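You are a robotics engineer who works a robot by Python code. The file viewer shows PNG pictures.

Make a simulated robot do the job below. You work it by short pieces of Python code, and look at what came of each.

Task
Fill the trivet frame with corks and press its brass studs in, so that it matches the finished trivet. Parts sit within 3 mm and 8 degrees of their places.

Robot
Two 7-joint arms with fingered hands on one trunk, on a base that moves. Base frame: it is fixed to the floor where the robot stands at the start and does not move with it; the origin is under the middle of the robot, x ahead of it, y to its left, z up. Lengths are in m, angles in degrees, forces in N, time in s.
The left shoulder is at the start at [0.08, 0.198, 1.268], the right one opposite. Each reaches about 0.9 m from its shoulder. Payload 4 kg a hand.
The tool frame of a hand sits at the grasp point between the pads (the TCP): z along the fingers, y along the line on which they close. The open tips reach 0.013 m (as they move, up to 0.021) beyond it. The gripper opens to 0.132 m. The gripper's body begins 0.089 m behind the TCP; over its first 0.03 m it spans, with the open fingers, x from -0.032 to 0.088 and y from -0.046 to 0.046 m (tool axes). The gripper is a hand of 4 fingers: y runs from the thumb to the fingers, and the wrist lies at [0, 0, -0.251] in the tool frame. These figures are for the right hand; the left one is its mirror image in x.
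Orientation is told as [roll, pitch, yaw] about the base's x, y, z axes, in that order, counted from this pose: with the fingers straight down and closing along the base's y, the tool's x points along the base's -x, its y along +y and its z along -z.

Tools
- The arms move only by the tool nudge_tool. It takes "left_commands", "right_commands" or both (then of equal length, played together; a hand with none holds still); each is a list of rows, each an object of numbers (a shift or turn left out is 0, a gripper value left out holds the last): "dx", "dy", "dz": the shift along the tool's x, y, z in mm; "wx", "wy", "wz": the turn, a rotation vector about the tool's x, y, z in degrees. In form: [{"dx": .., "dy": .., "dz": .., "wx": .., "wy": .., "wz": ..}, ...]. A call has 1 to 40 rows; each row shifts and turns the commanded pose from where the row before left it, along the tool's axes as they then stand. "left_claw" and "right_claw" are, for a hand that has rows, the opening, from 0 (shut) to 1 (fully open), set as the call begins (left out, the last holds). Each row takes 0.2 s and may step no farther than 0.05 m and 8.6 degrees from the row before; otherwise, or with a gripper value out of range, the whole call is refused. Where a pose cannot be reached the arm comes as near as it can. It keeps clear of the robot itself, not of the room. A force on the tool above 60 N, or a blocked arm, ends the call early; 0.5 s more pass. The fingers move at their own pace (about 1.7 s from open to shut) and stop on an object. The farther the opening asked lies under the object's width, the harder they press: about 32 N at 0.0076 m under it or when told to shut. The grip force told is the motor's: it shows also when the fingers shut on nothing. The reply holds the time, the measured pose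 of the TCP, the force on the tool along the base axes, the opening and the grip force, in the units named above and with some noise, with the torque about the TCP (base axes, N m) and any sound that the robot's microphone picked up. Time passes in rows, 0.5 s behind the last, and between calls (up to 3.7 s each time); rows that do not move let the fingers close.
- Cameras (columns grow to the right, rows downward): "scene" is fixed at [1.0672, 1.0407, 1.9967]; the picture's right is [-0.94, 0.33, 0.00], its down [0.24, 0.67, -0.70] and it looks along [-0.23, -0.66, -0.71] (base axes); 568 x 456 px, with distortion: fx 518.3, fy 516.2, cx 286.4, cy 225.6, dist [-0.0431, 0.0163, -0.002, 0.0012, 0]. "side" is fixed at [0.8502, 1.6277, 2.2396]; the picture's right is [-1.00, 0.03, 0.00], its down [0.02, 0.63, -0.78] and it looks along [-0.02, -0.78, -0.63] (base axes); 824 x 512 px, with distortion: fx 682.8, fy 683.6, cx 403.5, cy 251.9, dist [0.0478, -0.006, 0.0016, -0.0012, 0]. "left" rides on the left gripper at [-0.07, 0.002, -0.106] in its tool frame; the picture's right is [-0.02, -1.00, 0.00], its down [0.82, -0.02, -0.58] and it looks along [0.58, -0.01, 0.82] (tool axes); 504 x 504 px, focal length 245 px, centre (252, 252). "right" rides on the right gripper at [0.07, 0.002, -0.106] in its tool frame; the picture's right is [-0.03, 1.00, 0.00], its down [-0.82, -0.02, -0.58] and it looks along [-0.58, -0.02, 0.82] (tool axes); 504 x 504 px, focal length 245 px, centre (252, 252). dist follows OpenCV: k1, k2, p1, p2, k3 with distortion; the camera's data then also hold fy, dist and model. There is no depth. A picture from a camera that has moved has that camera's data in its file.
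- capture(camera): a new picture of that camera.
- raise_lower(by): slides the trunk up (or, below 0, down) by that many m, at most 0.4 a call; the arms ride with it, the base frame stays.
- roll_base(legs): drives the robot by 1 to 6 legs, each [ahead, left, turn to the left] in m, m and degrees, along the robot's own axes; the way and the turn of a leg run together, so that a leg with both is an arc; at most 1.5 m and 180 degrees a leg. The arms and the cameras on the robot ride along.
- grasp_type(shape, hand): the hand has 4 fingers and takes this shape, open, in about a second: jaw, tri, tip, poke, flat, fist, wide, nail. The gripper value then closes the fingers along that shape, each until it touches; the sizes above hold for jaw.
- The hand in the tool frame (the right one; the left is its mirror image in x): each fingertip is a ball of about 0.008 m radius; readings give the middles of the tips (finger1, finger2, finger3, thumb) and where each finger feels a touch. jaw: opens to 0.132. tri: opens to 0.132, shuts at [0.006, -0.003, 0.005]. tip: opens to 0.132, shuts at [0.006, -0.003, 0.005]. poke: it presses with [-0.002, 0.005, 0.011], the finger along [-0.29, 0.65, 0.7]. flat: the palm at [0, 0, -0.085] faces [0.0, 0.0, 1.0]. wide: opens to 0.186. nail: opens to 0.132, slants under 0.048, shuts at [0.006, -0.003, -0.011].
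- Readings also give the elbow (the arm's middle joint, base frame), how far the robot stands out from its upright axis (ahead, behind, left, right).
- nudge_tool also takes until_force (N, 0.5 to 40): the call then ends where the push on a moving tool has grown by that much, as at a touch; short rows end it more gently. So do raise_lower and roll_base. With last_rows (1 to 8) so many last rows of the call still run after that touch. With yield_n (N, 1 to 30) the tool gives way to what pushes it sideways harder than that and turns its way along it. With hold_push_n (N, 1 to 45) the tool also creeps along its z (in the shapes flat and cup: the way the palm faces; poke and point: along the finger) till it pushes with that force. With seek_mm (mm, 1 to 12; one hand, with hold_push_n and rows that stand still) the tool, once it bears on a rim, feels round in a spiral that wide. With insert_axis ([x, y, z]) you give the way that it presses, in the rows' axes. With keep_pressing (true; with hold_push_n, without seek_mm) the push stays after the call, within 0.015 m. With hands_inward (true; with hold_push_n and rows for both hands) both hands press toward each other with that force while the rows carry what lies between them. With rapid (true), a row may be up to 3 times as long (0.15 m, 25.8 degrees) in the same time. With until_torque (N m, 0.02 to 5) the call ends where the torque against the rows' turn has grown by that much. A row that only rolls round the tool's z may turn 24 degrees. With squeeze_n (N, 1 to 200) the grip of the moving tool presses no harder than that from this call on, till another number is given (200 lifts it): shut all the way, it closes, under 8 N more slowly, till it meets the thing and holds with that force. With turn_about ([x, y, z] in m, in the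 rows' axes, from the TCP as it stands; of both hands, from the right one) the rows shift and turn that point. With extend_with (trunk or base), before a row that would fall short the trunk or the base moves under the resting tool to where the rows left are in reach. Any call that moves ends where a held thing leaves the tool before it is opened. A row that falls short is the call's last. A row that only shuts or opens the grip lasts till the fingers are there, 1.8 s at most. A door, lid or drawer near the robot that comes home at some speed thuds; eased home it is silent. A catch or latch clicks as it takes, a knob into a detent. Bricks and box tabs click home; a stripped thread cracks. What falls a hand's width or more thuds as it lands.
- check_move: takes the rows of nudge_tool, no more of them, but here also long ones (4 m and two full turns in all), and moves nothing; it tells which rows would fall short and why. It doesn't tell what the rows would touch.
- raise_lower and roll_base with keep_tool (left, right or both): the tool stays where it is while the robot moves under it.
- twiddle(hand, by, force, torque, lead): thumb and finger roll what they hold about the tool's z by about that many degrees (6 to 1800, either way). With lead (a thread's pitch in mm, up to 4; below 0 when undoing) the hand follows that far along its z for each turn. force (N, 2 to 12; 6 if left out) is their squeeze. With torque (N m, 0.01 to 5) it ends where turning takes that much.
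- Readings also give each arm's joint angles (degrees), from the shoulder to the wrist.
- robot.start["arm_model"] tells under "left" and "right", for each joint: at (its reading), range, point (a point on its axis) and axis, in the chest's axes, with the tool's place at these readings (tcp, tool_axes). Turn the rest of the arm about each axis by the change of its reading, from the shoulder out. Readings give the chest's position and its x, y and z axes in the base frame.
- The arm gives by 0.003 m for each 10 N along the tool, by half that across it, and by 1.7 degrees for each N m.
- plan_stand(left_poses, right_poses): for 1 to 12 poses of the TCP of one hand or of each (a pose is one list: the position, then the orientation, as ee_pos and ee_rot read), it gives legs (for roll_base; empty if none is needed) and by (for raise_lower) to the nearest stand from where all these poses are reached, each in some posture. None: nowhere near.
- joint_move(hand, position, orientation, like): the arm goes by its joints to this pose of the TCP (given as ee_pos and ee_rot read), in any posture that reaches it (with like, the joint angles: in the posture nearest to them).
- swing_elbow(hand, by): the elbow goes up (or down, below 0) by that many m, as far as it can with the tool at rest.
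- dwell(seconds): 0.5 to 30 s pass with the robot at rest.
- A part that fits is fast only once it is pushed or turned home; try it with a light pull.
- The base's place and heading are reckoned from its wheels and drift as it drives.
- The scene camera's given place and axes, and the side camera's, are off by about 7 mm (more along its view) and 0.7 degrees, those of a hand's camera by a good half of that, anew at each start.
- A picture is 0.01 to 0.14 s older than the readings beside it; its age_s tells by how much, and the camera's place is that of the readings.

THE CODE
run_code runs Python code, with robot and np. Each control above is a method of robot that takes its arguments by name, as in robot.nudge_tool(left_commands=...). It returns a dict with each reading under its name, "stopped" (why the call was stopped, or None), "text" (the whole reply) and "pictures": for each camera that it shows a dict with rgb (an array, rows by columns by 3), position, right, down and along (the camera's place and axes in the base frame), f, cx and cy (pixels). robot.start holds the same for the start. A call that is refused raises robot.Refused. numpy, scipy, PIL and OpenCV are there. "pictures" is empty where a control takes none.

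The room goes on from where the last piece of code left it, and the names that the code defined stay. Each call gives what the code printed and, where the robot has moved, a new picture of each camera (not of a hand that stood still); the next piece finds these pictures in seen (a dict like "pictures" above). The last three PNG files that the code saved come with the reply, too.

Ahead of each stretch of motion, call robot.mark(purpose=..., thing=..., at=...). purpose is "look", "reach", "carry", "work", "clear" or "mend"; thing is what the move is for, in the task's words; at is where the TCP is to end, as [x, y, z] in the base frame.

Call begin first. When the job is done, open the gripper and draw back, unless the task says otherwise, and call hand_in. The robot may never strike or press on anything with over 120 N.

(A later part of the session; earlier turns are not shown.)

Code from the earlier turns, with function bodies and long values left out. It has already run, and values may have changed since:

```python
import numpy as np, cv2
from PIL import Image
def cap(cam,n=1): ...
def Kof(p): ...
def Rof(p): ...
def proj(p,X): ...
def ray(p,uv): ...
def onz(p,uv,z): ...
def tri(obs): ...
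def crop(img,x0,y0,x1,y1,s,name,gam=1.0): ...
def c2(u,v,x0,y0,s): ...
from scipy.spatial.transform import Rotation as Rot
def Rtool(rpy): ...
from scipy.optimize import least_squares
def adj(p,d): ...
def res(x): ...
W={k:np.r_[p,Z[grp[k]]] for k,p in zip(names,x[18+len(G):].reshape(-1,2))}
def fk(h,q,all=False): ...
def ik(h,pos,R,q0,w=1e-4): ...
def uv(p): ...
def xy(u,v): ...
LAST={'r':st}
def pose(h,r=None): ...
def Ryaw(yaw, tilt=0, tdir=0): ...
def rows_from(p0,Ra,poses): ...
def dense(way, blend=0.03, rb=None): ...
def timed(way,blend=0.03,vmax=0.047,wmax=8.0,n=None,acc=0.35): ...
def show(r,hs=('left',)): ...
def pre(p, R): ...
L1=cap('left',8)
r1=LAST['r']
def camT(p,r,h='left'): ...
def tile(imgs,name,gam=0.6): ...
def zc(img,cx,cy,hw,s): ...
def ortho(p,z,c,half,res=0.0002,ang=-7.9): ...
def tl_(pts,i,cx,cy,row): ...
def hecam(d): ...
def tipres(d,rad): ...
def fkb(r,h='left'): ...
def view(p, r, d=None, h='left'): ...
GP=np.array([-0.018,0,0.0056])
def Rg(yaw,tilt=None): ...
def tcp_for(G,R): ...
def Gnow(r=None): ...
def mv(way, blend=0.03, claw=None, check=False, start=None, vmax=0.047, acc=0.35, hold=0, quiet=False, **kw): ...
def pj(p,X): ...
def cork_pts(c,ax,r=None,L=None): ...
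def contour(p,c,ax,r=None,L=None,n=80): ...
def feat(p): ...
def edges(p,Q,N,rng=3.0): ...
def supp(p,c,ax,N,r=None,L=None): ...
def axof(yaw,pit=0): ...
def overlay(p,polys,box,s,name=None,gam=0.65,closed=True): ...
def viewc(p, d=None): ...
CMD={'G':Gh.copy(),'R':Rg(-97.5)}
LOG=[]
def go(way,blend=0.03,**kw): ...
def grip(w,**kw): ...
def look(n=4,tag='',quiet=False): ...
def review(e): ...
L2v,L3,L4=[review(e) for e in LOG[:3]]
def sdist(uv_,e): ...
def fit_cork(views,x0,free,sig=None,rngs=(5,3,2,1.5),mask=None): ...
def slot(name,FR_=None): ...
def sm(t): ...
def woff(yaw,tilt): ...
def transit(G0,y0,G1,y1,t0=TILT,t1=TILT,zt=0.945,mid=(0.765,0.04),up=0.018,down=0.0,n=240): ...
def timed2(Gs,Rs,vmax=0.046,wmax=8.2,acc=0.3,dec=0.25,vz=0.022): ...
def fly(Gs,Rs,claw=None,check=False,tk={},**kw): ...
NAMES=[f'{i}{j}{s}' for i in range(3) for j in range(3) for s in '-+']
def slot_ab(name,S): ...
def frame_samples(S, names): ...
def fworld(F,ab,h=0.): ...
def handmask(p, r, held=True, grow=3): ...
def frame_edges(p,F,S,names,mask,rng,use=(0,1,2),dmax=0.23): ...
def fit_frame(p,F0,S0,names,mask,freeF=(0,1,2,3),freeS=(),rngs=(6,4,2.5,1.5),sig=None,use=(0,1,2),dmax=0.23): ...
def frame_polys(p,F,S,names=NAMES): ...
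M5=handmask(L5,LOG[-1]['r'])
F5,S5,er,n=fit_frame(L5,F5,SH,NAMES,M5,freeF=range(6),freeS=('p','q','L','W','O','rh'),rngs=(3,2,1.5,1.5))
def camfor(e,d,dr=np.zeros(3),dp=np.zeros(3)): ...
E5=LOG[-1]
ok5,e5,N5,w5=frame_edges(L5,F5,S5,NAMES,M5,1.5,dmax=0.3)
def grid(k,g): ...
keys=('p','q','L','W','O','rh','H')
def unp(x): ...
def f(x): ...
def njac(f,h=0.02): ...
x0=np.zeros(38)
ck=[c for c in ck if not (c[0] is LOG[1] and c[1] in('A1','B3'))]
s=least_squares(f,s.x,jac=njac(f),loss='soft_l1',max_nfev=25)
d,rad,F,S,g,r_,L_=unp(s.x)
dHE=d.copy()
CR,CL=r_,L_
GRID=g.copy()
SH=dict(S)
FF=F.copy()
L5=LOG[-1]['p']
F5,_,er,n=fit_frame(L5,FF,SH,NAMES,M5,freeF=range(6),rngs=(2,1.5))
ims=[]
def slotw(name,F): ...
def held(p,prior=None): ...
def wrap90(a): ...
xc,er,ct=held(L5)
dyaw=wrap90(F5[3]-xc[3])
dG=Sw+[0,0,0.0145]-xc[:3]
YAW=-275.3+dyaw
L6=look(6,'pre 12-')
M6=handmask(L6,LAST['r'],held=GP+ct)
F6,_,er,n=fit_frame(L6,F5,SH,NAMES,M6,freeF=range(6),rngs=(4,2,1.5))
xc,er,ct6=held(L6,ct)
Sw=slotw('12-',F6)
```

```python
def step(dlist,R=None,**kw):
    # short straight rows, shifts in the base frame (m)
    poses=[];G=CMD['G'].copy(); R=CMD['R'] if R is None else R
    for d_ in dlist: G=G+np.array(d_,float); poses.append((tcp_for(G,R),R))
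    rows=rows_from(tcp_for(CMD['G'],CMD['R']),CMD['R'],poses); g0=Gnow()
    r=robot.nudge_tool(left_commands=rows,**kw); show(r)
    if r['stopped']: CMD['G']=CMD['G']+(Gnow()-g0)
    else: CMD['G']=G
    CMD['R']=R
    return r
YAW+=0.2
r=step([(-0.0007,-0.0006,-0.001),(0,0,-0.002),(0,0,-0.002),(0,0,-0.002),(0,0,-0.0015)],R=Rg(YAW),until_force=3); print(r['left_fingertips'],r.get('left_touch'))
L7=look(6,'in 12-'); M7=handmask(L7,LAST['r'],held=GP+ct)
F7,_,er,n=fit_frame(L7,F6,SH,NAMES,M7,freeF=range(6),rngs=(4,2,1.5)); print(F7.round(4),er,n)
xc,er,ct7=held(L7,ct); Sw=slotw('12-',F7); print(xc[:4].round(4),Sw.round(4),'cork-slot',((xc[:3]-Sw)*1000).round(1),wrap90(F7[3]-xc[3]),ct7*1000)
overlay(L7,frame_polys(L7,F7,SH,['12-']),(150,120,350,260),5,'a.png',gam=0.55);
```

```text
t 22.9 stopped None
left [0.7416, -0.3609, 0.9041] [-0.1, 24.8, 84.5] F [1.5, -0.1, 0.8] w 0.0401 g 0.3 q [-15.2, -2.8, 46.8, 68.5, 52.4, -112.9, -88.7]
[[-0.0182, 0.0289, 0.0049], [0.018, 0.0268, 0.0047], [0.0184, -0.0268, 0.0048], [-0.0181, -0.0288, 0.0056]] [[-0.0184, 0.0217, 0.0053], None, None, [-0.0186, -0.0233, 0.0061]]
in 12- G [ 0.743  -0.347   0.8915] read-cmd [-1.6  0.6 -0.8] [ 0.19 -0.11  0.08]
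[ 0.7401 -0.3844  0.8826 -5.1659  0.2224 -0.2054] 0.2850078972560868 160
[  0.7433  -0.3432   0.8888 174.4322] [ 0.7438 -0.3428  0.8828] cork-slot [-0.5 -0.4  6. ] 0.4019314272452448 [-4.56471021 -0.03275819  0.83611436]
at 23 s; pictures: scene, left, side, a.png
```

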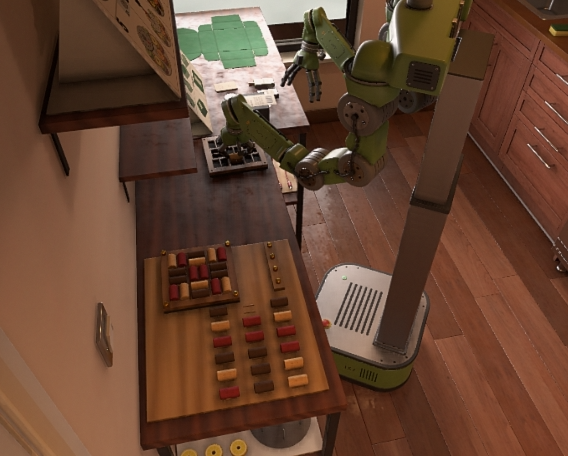

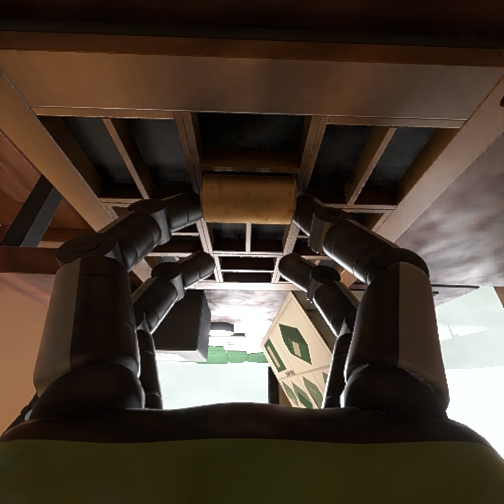

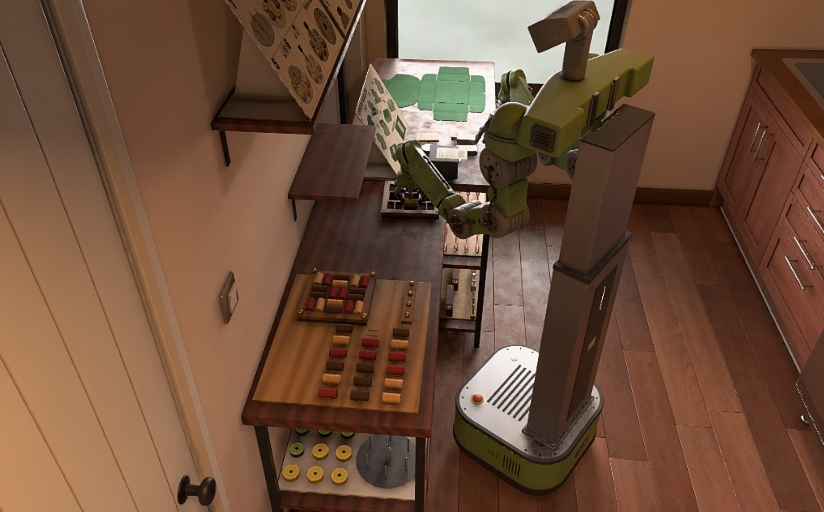

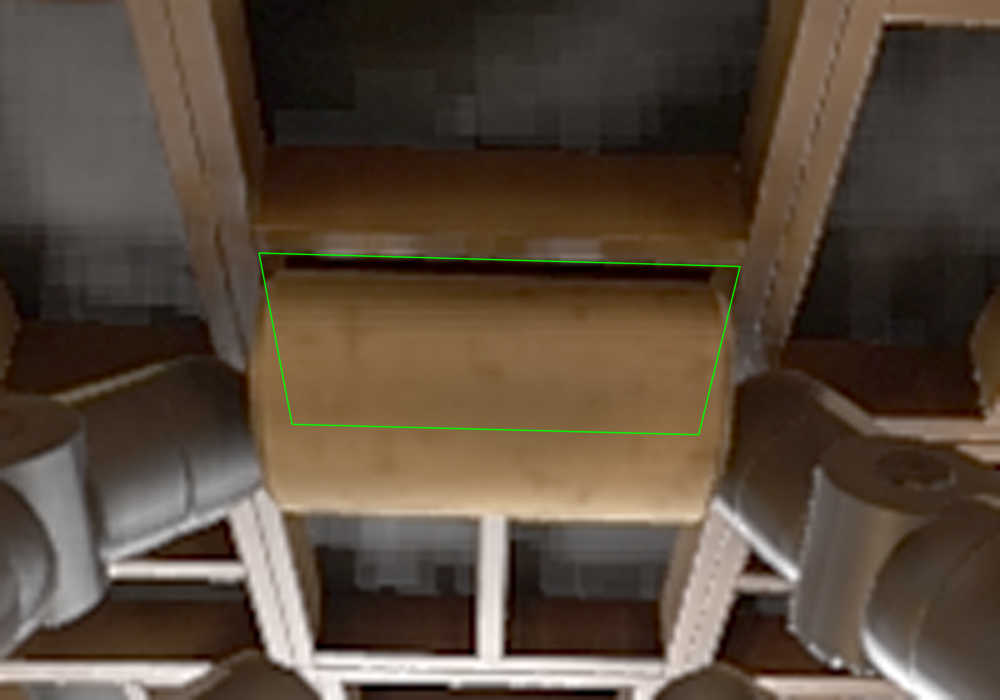

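```python
robot.mark(purpose='clear',thing='tan cork',at=[float(v) for v in pose('left')[0]])
r=grip(0.054); print(r['left_fingertips'],r.get('left_touch')); print([l for l in r['text'].split('\n') if 'sound' in l or 'hear' in l])
L8=look(6,'rel 12-'); M8=handmask(L8,LAST['r'],held=GP+ct+[0,0,0.003])
F8,_,er,n=fit_frame(L8,F7,SH,NAMES,M8,freeF=range(6),rngs=(3,2,1.5)); print(F8.round(4),er,n)
Sw=slotw('12-',F8)
xc,er=fit_cork([L8],[*(Sw+[0,0,0.003]),F8[3],CR,CL,0],[0,1,2,3],sig=[1,0.5,3,1],rngs=(5,3,2,1.5)); print('cork-slot',((xc[:3]-Sw)*1000).round(1),xc[3],er)
overlay(L8,frame_polys(L8,F8,SH,['12-'])+[(contour(L8,xc[:3],axof(xc[3]))[0],(255,0,255))],(150,120,350,260),5,'a.png',gam=0.55);
R8=cap('right',4); crop(R8['f32'],190,260,350,380,6,'b.png',0.7)
```

```text
t 24.1 stopped None
left [0.7409, -0.3608, 0.905] [0.0, 24.8, 84.5] F [0.4, -0.1, -0.4] w 0.0537 g 0.0 q [-15.3, -2.9, 46.8, 68.6, 52.4, -112.9, -88.7]
[[-0.0176, 0.0359, 0.0056], [0.018, 0.0354, 0.0046], [0.0187, -0.0333, 0.0056], [-0.0179, -0.036, 0.0059]] None
[]
rel 12- G [ 0.7422 -0.3469  0.8924] read-cmd [-2.3  0.7  0.1] [ 0.2  -0.02  0.04]
[ 0.7401 -0.3841  0.8835 -5.2152  0.1823 -0.1141] 0.28696038355465703 178
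cork-slot [-0.4  0.3  0.9] -5.508830173343458 0.29520868024722136
at 24 s; pictures: scene, left, side, a.png, b.png
```

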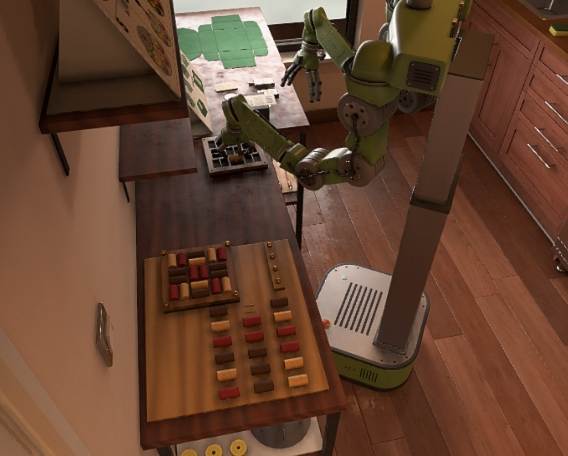

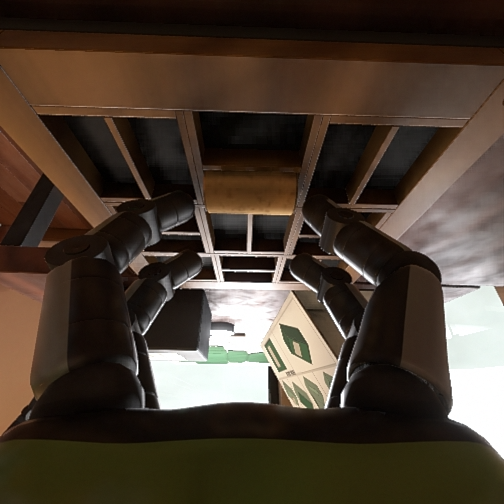

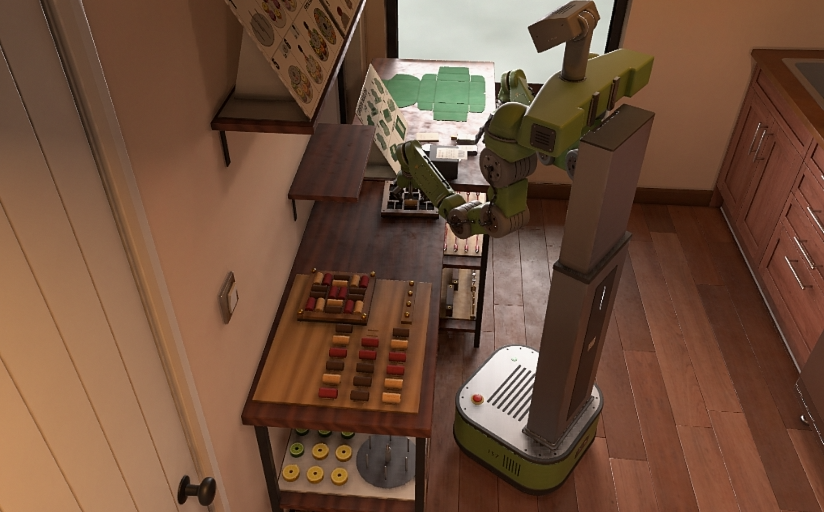

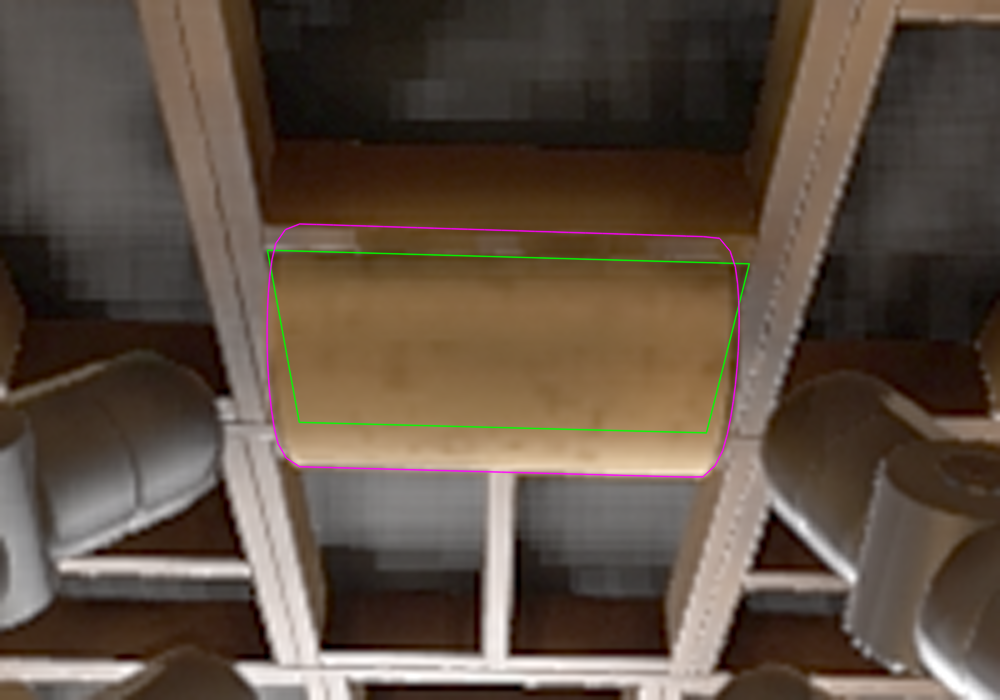

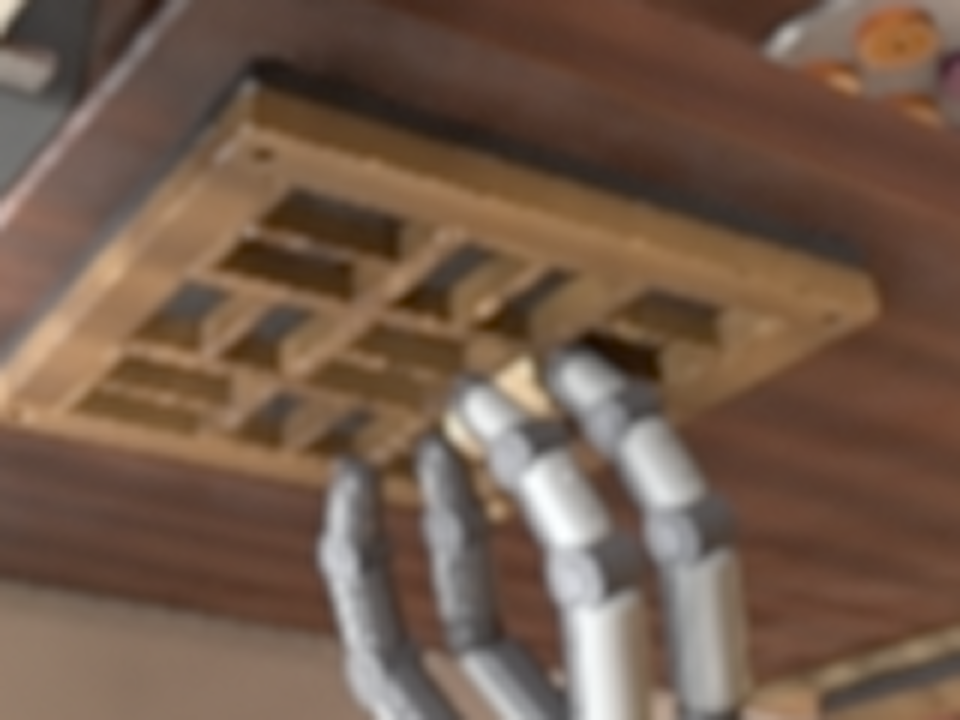

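```python
def depth_at(p,F,uv_,b):
    R=Rot.from_euler('xyz',[F[4],F[5],F[3]],degrees=True).as_matrix(); o=R.T@(p['position']-F[:3]); v=R.T@ray(p,[uv_])[0]
    return o+v*(b-o[1])/v[1]
a,b,ha,hb=slot_ab('12+',SH)
print('slot floor',depth_at(L8,F8,c2(500,148,150,120,5),b-hb)*1000, depth_at(L5,F5,c2(735,347,0,10,3),b-hb)*1000)
# sample
V1=view(L1,r1); M1=handmask(V1,r1,held=None)
Fs=np.array([0.978,0.128,0.889,-8.1,0,0])
def sample_corks(p,F,names,h):
    out=[]
    for nm in names:
        a,b,ha,hb=slot_ab(nm,SH); c=fworld(F,[(a,b)],h)[0]; out.append((contour(p,c,axof(F[3]+(90 if hb>ha else 0)))[0],(255,0,255)))
    return out
# inner border corner and outer corner seen in the two pictures
obs=[(V1,(836/4-.4,843/4-.4),(-1,1),0),(L2v,(100+158/3-.33,50+96/3-.33),(-1,1),0)]
L2v=LOG[0]['p']; L3=LOG[1]['p']
for nm,p in (('L1',V1),('L2',L2v)):
    o=ortho(p,0.889,(0.94,0.17),0.07,res=0.0002,ang=-8.1); tile([o],nm+'.png',0.6)
```

```text
slot floor [ -1.04994897  57.313025   -11.04135953] [ -0.15707696  57.313025   -10.93464778]
at 24 s; pictures: L1.png, L2.png
```

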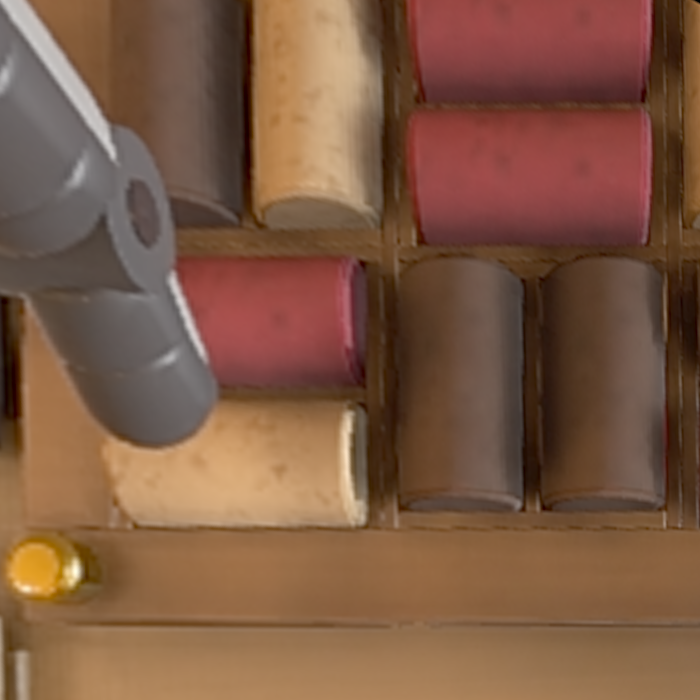

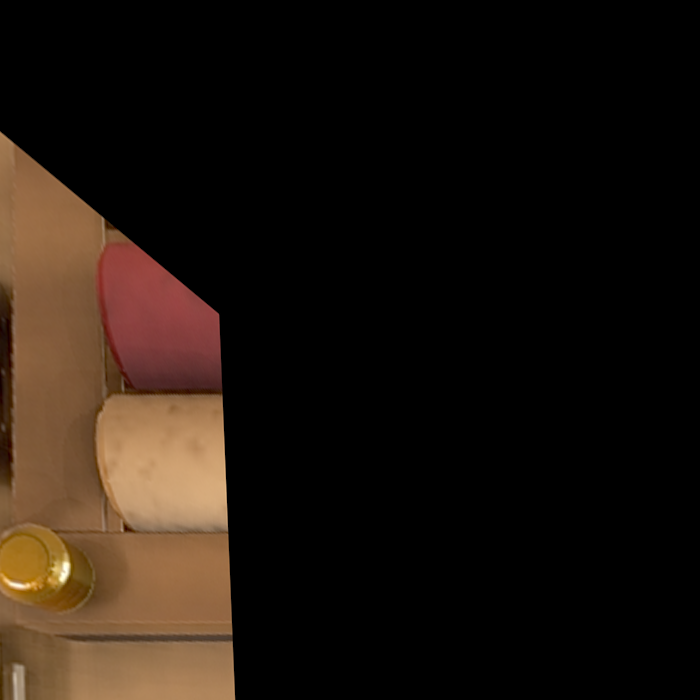

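```python
PLACED=['12-']; ST={'yaw':YAW,'goff':np.array([0.0026,-0.0017,0.0013]),'foff':{}}
FW=np.array([0.7398,-0.3846,0.8835,-5.22,0,0])   # frame in the reading frame
ST['foff'][-275]=np.array([0.0018,-0.0005,0.0])
GYAW=-98.15
def L_(v): return [float(a) for a in v]
def pick(k,thing,above=0.007,w=0.038):
    c=grid(k,GRID); back=np.array([np.cos(np.radians(GYAW)),np.sin(np.radians(GYAW)),0])
    G=c+[0,0,above]+0.001*back+ST['goff']; R=Rg(GYAW)
    robot.mark(purpose='reach',thing=thing,at=L_(tcp_for(G,R)))
    Gs,Rs=transit(CMD['G'],ST['yaw'],G,GYAW,up=0.016,down=0.02); fly(Gs,Rs,claw=0.056/0.132); ST['yaw']=GYAW
    p=look(4,'at '+k); x,er=fit_cork([p],[*c,GRID[3],CR,CL,0],[0,1,2,3],sig=[3,3,1.5,1],rngs=(6,4,2,1.5))
    e=x[:3]+[0,0,above]+0.001*back-p['G']; print('pick error mm',(e*1000).round(1),'yaw',round(x[3],1),'fit',round(er,2))
    ST['goff']=ST['goff']+0.5*e*(er<0.45)
    im=overlay(p,[contour(p,x[:3],axof(x[3]))[0]],(150,130,350,270),3)
    if er>0.6 or np.abs(e).max()>0.0035: 
        Image.fromarray(im).save('pick.png'); raise RuntimeError('check the pick')
    r=grip(w); print(r['left_fingertips'],r.get('left_touch'))
    p=look(4,'held '+k,quiet=True); x,er,ct=held(p,p['Rt'].T@(x[:3]-p['G'])+[0,0,-0.002]); ST['ct']=ct
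    print('in hand',(ct*1000).round(1),'world',((x[:3]-p['G'])*1000).round(1),round(er,2))
    Image.fromarray(np.hstack([im,overlay(p,[contour(p,x[:3],axof(x[3]))[0]],(150,130,350,270),3)])).save('pick.png')
def fmask(p,F,ct):
    m=handmask(p,LAST['r'],held=None if ct is None else GP+ct,grow=2)
    for nm in PLACED:
        a,b,ha,hb=slot_ab(nm,SH); uv_=pj(p,cork_pts(fworld(F,[(a,b)],0.001)[0],axof(F[3]+(90 if hb>ha else 0)),CR+0.0007,CL+0.0022))
        cv2.fillConvexPoly(m,cv2.convexHull(np.clip(uv_,-3000,3000).round().astype(np.int32)),1)
    return m
def see_frame(p,ct,F0=None):
    F=(FW if F0 is None else F0).copy(); names=[n for n in NAMES if n not in PLACED]
    F,_,er,n=fit_frame(p,F,SH,names,fmask(p,F,ct),freeF=(0,1,2,3),sig=[3,3,2,0.5],rngs=(6,4,2.5))
    F,_,er,n=fit_frame(p,F,SH,names,fmask(p,F,ct),freeF=range(6),sig=[3,3,2,0.5,0.3,0.3],rngs=(2,1.5))
    return F,er,n
def carry(name,thing,gap=0.005):
    a,b,ha,hb=slot_ab(name,SH); key=-185 if hb>ha else -275; yaw=key+(FW[3]+5)-0.15; R=Rg(yaw)
    off=ST['foff'].setdefault(key,ST['foff'][-275].copy())
    G=slotw(name,FW)+[0,0,CR+gap]-R@ST['ct']+off
    robot.mark(purpose='carry',thing=thing,at=L_(tcp_for(G-[0,0,gap+0.0065],R)))
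    Gs,Rs=transit(CMD['G'],ST['yaw'],G,yaw,up=0.016,down=0.012); r=fly(Gs,Rs); ST['yaw']=yaw; ST['key']=key; ST['gap']=gap
    return align(name,True)
def align(name,learn=False,save='slot.png'):
    p=look(6,'over '+name); xc,ec,ct=held(p,ST['ct']); F,er,n=see_frame(p,ct); Sw=slotw(name,F)
    d=xc[:3]-Sw; dy=wrap90(F[3]-xc[3]); lon=axof(xc[3])@d
    print('frame',F.round(4),round(er,2),n,'| in hand',(ct*1000).round(1),round(ec,2),'| cork-slot',(d*1000).round(1),'lengthwise',round(lon*1000,1),'dyaw',round(dy,2))
    ST.update(d=d,dy=dy,F=F,ok=(er<0.5 and ec<0.6 and n>25))
    if learn and ST['ok']: ST['foff'][ST['key']]-=0.5*(d-[0,0,CR+ST['gap']])
    overlay(p,frame_polys(p,F,SH,[n for n in NAMES if n not in PLACED])+[(contour(p,xc[:3],axof(xc[3]))[0],(255,0,255))],(0,20,504,300),2,save,gam=0.55)
    return p
pick('A1','brown cork')
```

```text
t 30.6 stopped None
left [0.9598, 0.2718, 0.9006] [0.2, 24.8, -98.2] F [0.1, -1.2, -0.2] w 0.0545 g 0.0 q [49.7, -8.6, 62.6, 52.4, 17.7, -121.1, 19.7]
at A1 G [0.9578 0.2579 0.888 ] read-cmd [-1.2  1.4 -1.1] [-0.22 -0.15 -0.13]
pick error mm [-0.1 -0.3 -0.1] yaw -7.8 fit 0.31
t 31.9 stopped None
left [0.9598, 0.2718, 0.9005] [0.2, 24.8, -98.2] F [-0.6, 0.3, 0.0] w 0.0356 g 3.3 q [49.7, -8.6, 62.6, 52.4, 17.7, -121.1, 19.7]
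[[-0.0186, 0.0298, 0.0048], [0.0176, 0.0149, 0.0017], [0.0176, -0.0157, 0.0011], [-0.0184, -0.0274, 0.0042]] [[-0.0178, 0.0243, 0.0052], None, None, [-0.0178, -0.0207, 0.005]]
in hand [-1.4  1.7  9. ] world [ 2.1  2.2 -8.8] 0.38
at 32 s; pictures: scene, left, side, pick.png
```

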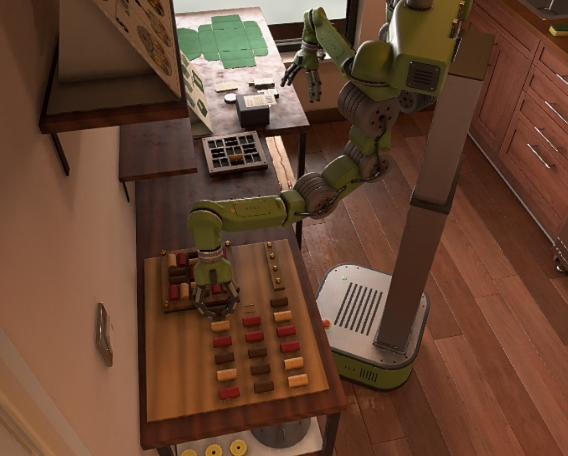

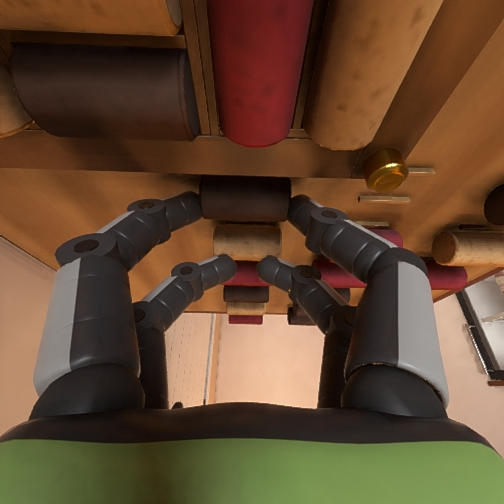

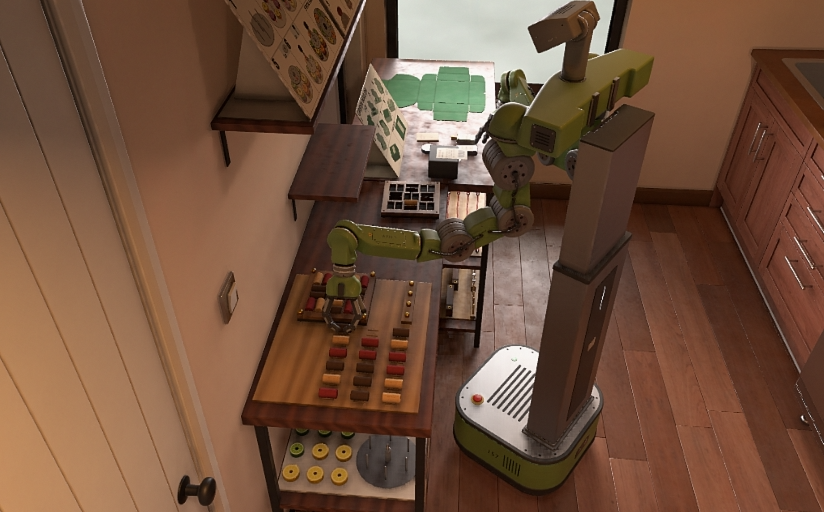

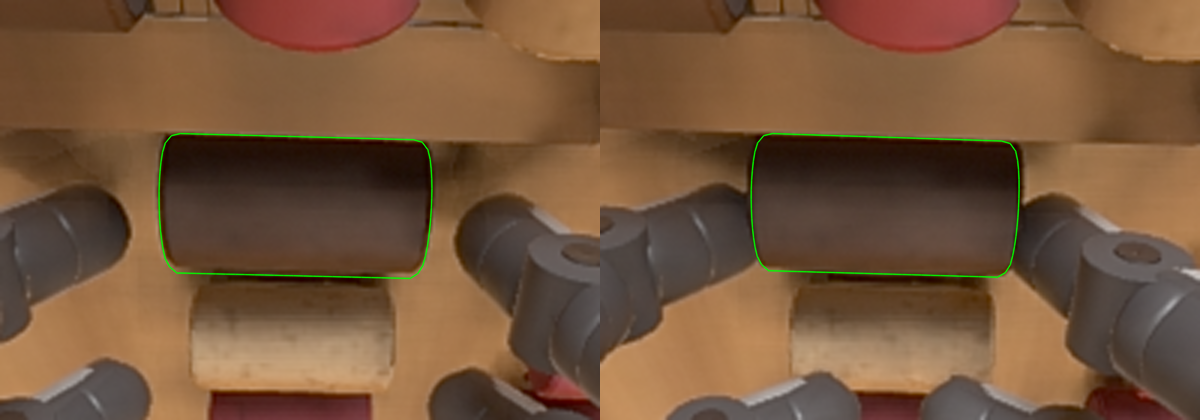

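```python
ST['ct']=np.array([-0.0025,0.0012,0.0062])
p=carry('12+','brown cork'); print(LAST['r']['left_fingertips'],LAST['r'].get('left_touch'))
crop(p['f32'],170,140,330,250,6,'b.png',0.45)
```

```text
t 38.6 stopped None
left [0.7458, -0.3304, 0.92] [-0.3, 25.3, 84.6] F [0.0, 0.3, 0.2] w 0.0372 g 2.5 q [-12.1, -12.5, 59.6, 66.4, 54.6, -114.8, -90.1]
over 12+ G [ 0.7471 -0.3166  0.9072] read-cmd [-2.  -1.   0.1] [-0.32 -0.24  0.1 ]
frame [ 0.7395 -0.3855  0.8839 -5.2125  0.057  -0.0581] 0.17 148 | in hand [-2.9  1.7  8.2] 0.39 | cork-slot [-0.4 -1.1 14.6] lengthwise 0.3 dyaw 0.67
[[-0.0177, 0.0303, 0.0058], [0.018, 0.0257, 0.0044], [0.0183, -0.0251, 0.0052], [-0.0178, -0.0269, 0.0055]] [[-0.0174, 0.0236, 0.0057], None, None, [-0.0175, -0.0206, 0.0059]]
at 39 s; pictures: scene, left, side, slot.png, b.png
```

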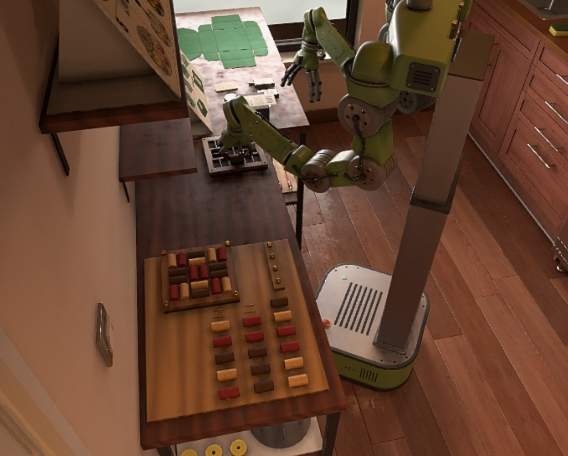

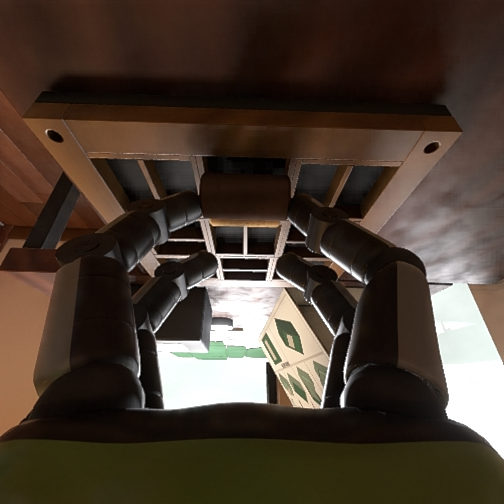

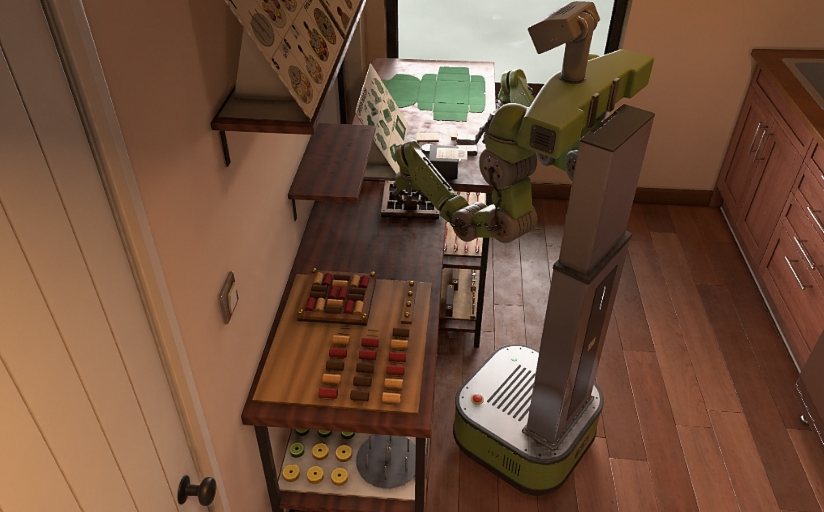

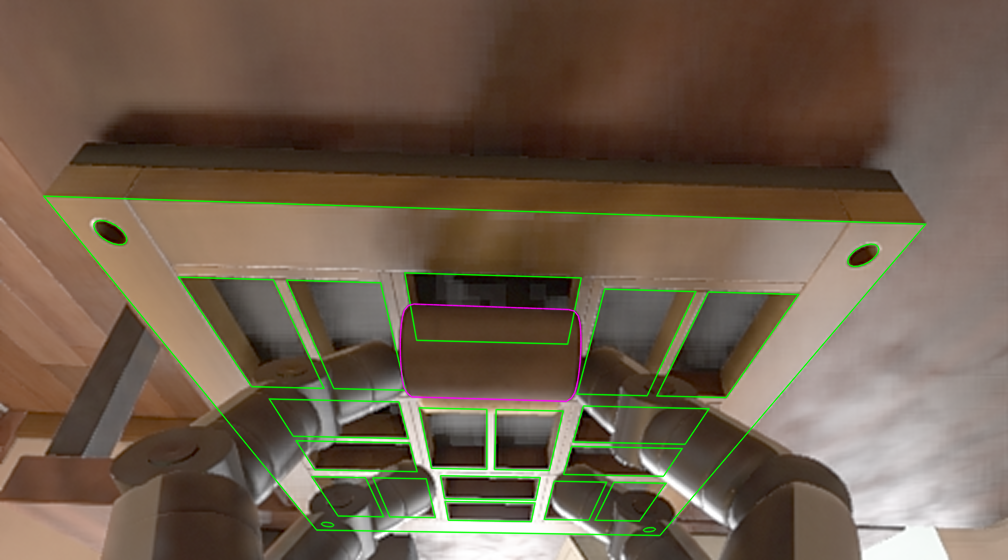

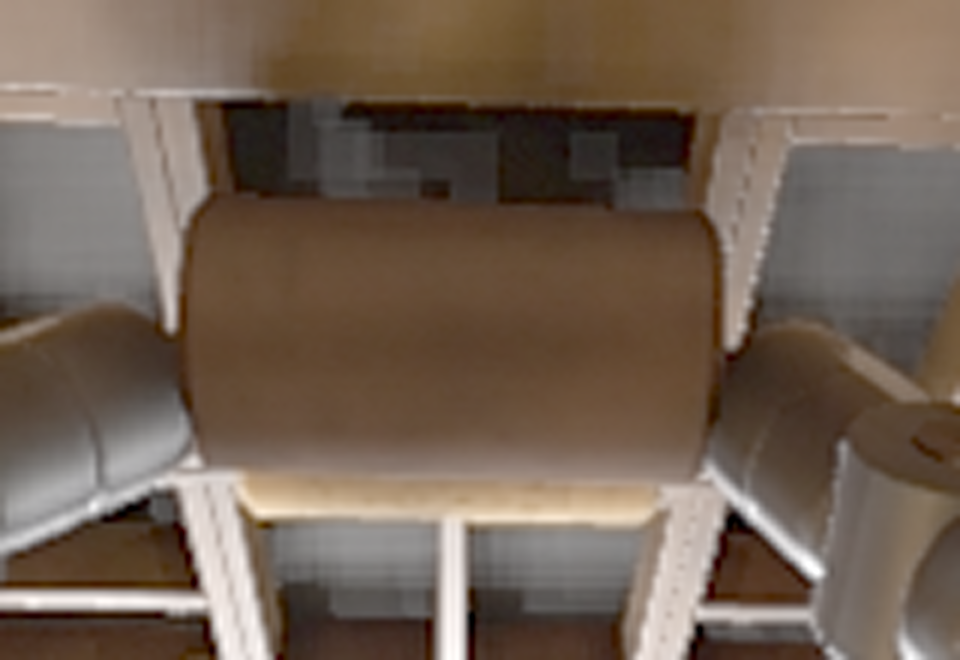

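```python
def feat(p):
    if 'lin' not in p: p['lin']=(np.clip(p['f32'],1,255)/255.)**0.8*1.3
    return p['lin']
def insert(name,h=0.0055,force=3):
    d=ST['d']; dz=h-d[2]; ST['yaw']+=float(np.clip(ST['dy'],-2,2))*0.5
    first=-max(0.0005,min(d[2]-CR-0.002,0.004)); n=max(2,int(np.ceil((first-dz)/0.003)))
    r=step([(-d[0],-d[1],first)]+[(0,0,(dz-first)/n)]*n,R=Rg(ST['yaw']),until_force=force)
    ct0=ST['ct'].copy(); p=look(4,'in '+name,quiet=True); xc,ec,ct=held(p,ct0); F,er,n=see_frame(p,ct,ST['F']); d=xc[:3]-slotw(name,F)
    print('in: cork-slot',(d*1000).round(1),'in hand',(ct*1000).round(1),'dyaw',round(wrap90(F[3]-xc[3]),1),'fits',round(er,2),round(ec,2),n)
    ST.update(F=F,d=d,im_in=overlay(p,frame_polys(p,F,SH,[name]),(160,125,340,255),3,gam=0.5))
    return r,d
def seat_h(p,F,name):
    # height of a cork in its slot from its far outline and ends
    a,b,ha,hb=slot_ab(name,SH); Sw=slotw(name,F); yaw=F[3]+(90 if hb>ha else 0)
    xc,er=fit_cork([p],[*(Sw+[0,0,0.002]),yaw,CR,CL,0],[0,1,2,6],sig=[0.3,0.3,4,5],rngs=(5,3,2,1.5),mask=lambda Q,N:N[:,1]>-0.2)
    return xc,(xc[2]-Sw[2])*1000,er
def release(name,thing,w=0.054):
    robot.mark(purpose='clear',thing=thing,at=L_(pose('left')[0]))
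    r=grip(w); p=look(4,'rel '+name,quiet=True); PLACED.append(name); F,er,n=see_frame(p,None,ST['F'])
    xc,h,ec=seat_h(p,F,name); print(name,'seat height mm',round(h,1),'pitch',round(xc[6],1),'fits',round(er,2),round(ec,2),n)
    Image.fromarray(np.hstack([ST['im_in'],overlay(p,[(contour(p,xc[:3],axof(xc[3],xc[6]))[0],(255,0,255))],(160,125,340,255),3,gam=0.5)])).save('seat.png')
    return h,xc[6]
p=align('12+')
r,d=insert('12+')
if not r['stopped'] and d[2]<0.008: release('12+','brown cork')
```

```text
over 12+ G [ 0.7471 -0.3166  0.9072] read-cmd [-2.  -1.   0.1] [-0.32 -0.24  0.1 ]
frame [ 0.7395 -0.3855  0.8839 -5.2126  0.0563 -0.0577] 0.19 148 | in hand [-3.1  1.7  7.6] 0.35 | cork-slot [-0.4 -0.6 15.1] lengthwise 0.4 dyaw 0.64
t 39.9 stopped None
left [0.7474, -0.3286, 0.9109] [-0.2, 25.3, 84.6] F [-0.9, -0.3, 0.2] w 0.0358 g 1.2 q [-11.9, -12.6, 58.3, 66.5, 53.8, -113.3, -91.4]
in: cork-slot [0.4 2.2 6.6] in hand [-3.8  1.9  6. ] dyaw 0.4 fits 0.18 0.25 110
t 41.3 stopped None
left [0.7477, -0.3286, 0.911] [-0.2, 25.3, 84.6] F [0.3, 0.1, 0.4] w 0.0534 g 0.1 q [-11.9, -12.6, 58.3, 66.5, 53.8, -113.3, -91.5]
12+ seat height mm 0.8 pitch 0.2 fits 0.19 0.2 134
at 41 s; pictures: scene, left, side, slot.png, seat.png
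```

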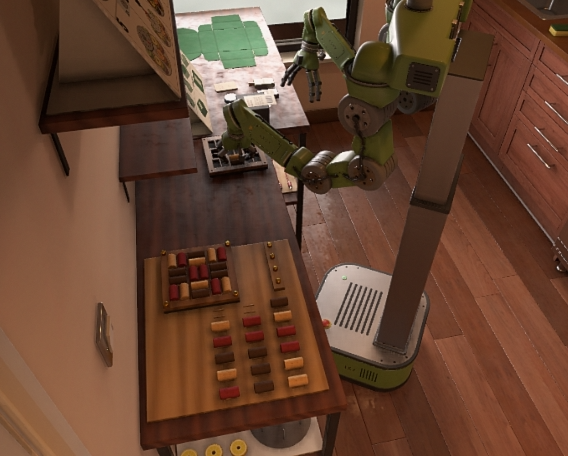

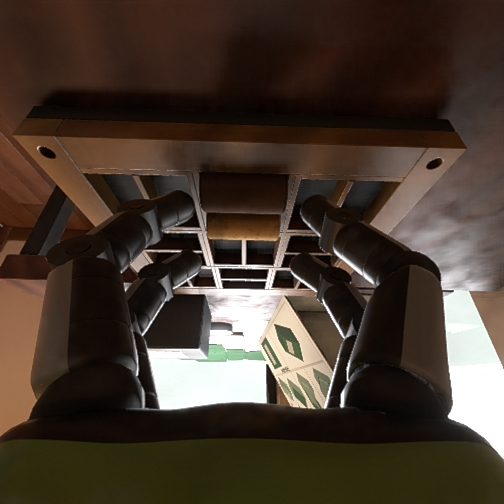

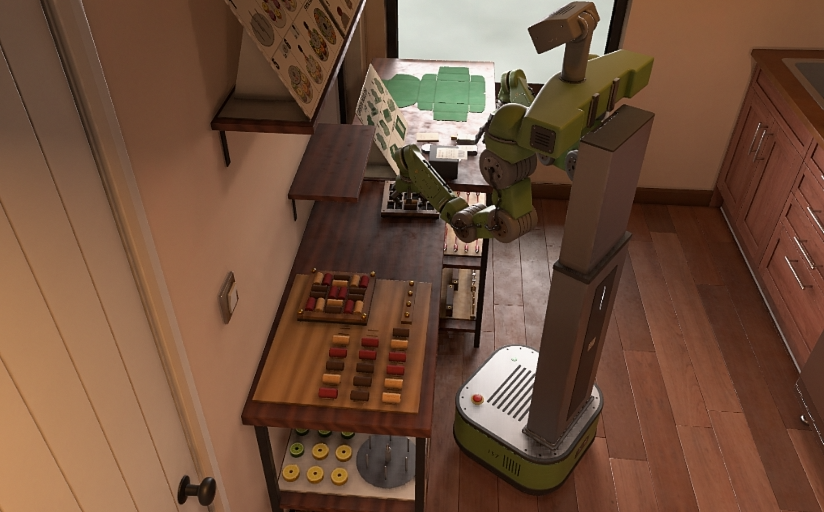

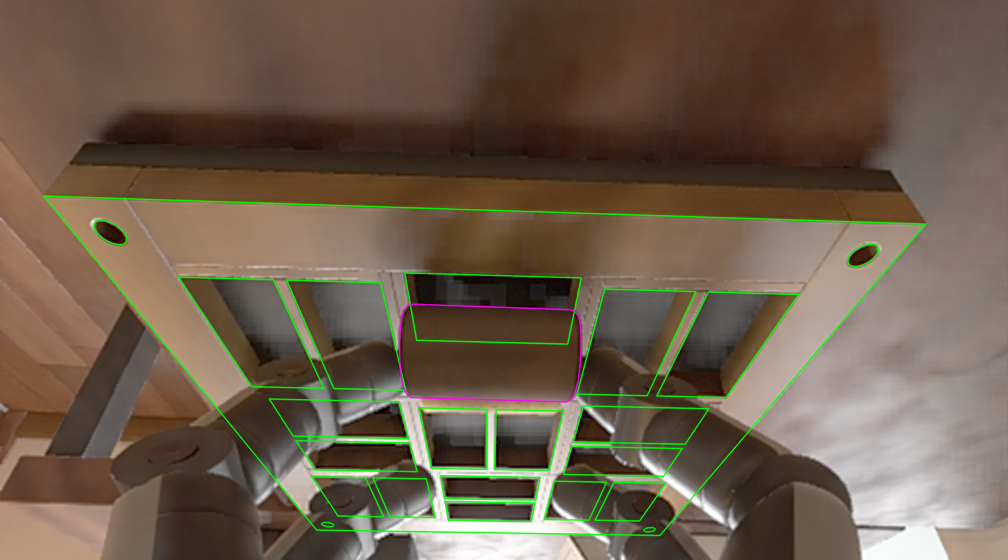

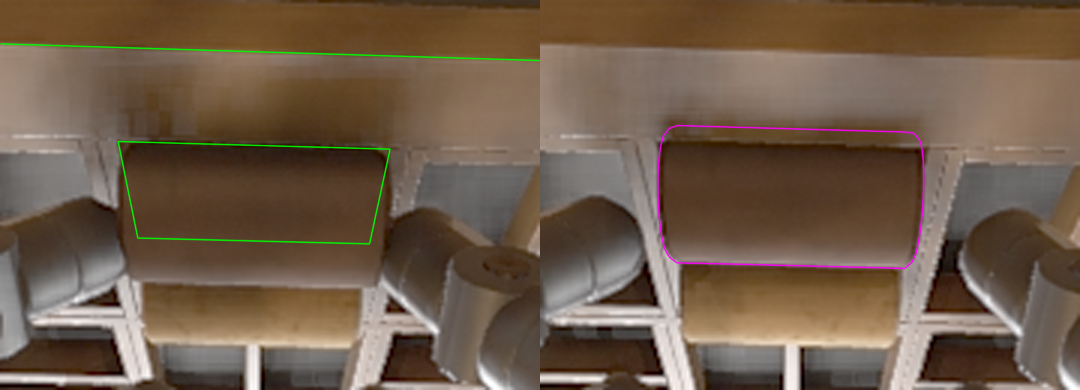

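```python
def do(k,name,thing):
    pick(k,thing)
    ST['ct']=0.5*ST['ct']+0.5*np.array([-0.0028,ST['ct'][1],0.006])
    carry(name,thing)
    d=ST['d']
    if not ST['ok'] or np.hypot(d[0],d[1])>0.004 or abs(ST['dy'])>3 or d[2]<CR+0.0005: raise RuntimeError('check the alignment')
    r,d=insert(name)
    if r['stopped'] or d[2]>0.0085: raise RuntimeError('check the insertion')
    h,pt=release(name,thing)
    if abs(h-0.9)>1.2 or abs(pt)>2: raise RuntimeError('check the seat')
do('A2','10+','tan cork')
```

```text
t 44.0 stopped stopped in row 12 (right hand): the arm was blocked; the commanded pose is now the measured one
left [0.8462, -0.1179, 0.9554] [0.6, 25.2, 143.3] F [0.2, -1.5, 0.4] w 0.0551 g 0.1 q [9.4, -40.9, 73.1, 87.1, 41.1, -115.4, -55.8]
Traceback (most recent call last):
  File "code37", line 12, in <module>
    do('A2','10+','tan cork')
    ~~^^^^^^^^^^^^^^^^^^^^^^^
  File "code37", line 3, in do
    pick(k,thing)
    ~~~~^^^^^^^^^
  File "code34", line 11, in pick
    Gs,Rs=transit(CMD['G'],ST['yaw'],G,GYAW,up=0.016,down=0.02); fly(Gs,Rs,claw=0.056/0.132); ST['yaw']=GYAW
                                                                 ~~~^^^^^^^^^^^^^^^^^^^^^^^^
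  File "code24", line 48, in fly
    if r['stopped']: raise RuntimeError(r['stopped'])
                     ^^^^^^^^^^^^^^^^^^^^^^^^^^^^^^^^
RuntimeError: stopped in row 12 (right hand): the arm was blocked; the commanded pose is now the measured one
at 44 s; pictures: scene, left, side
```

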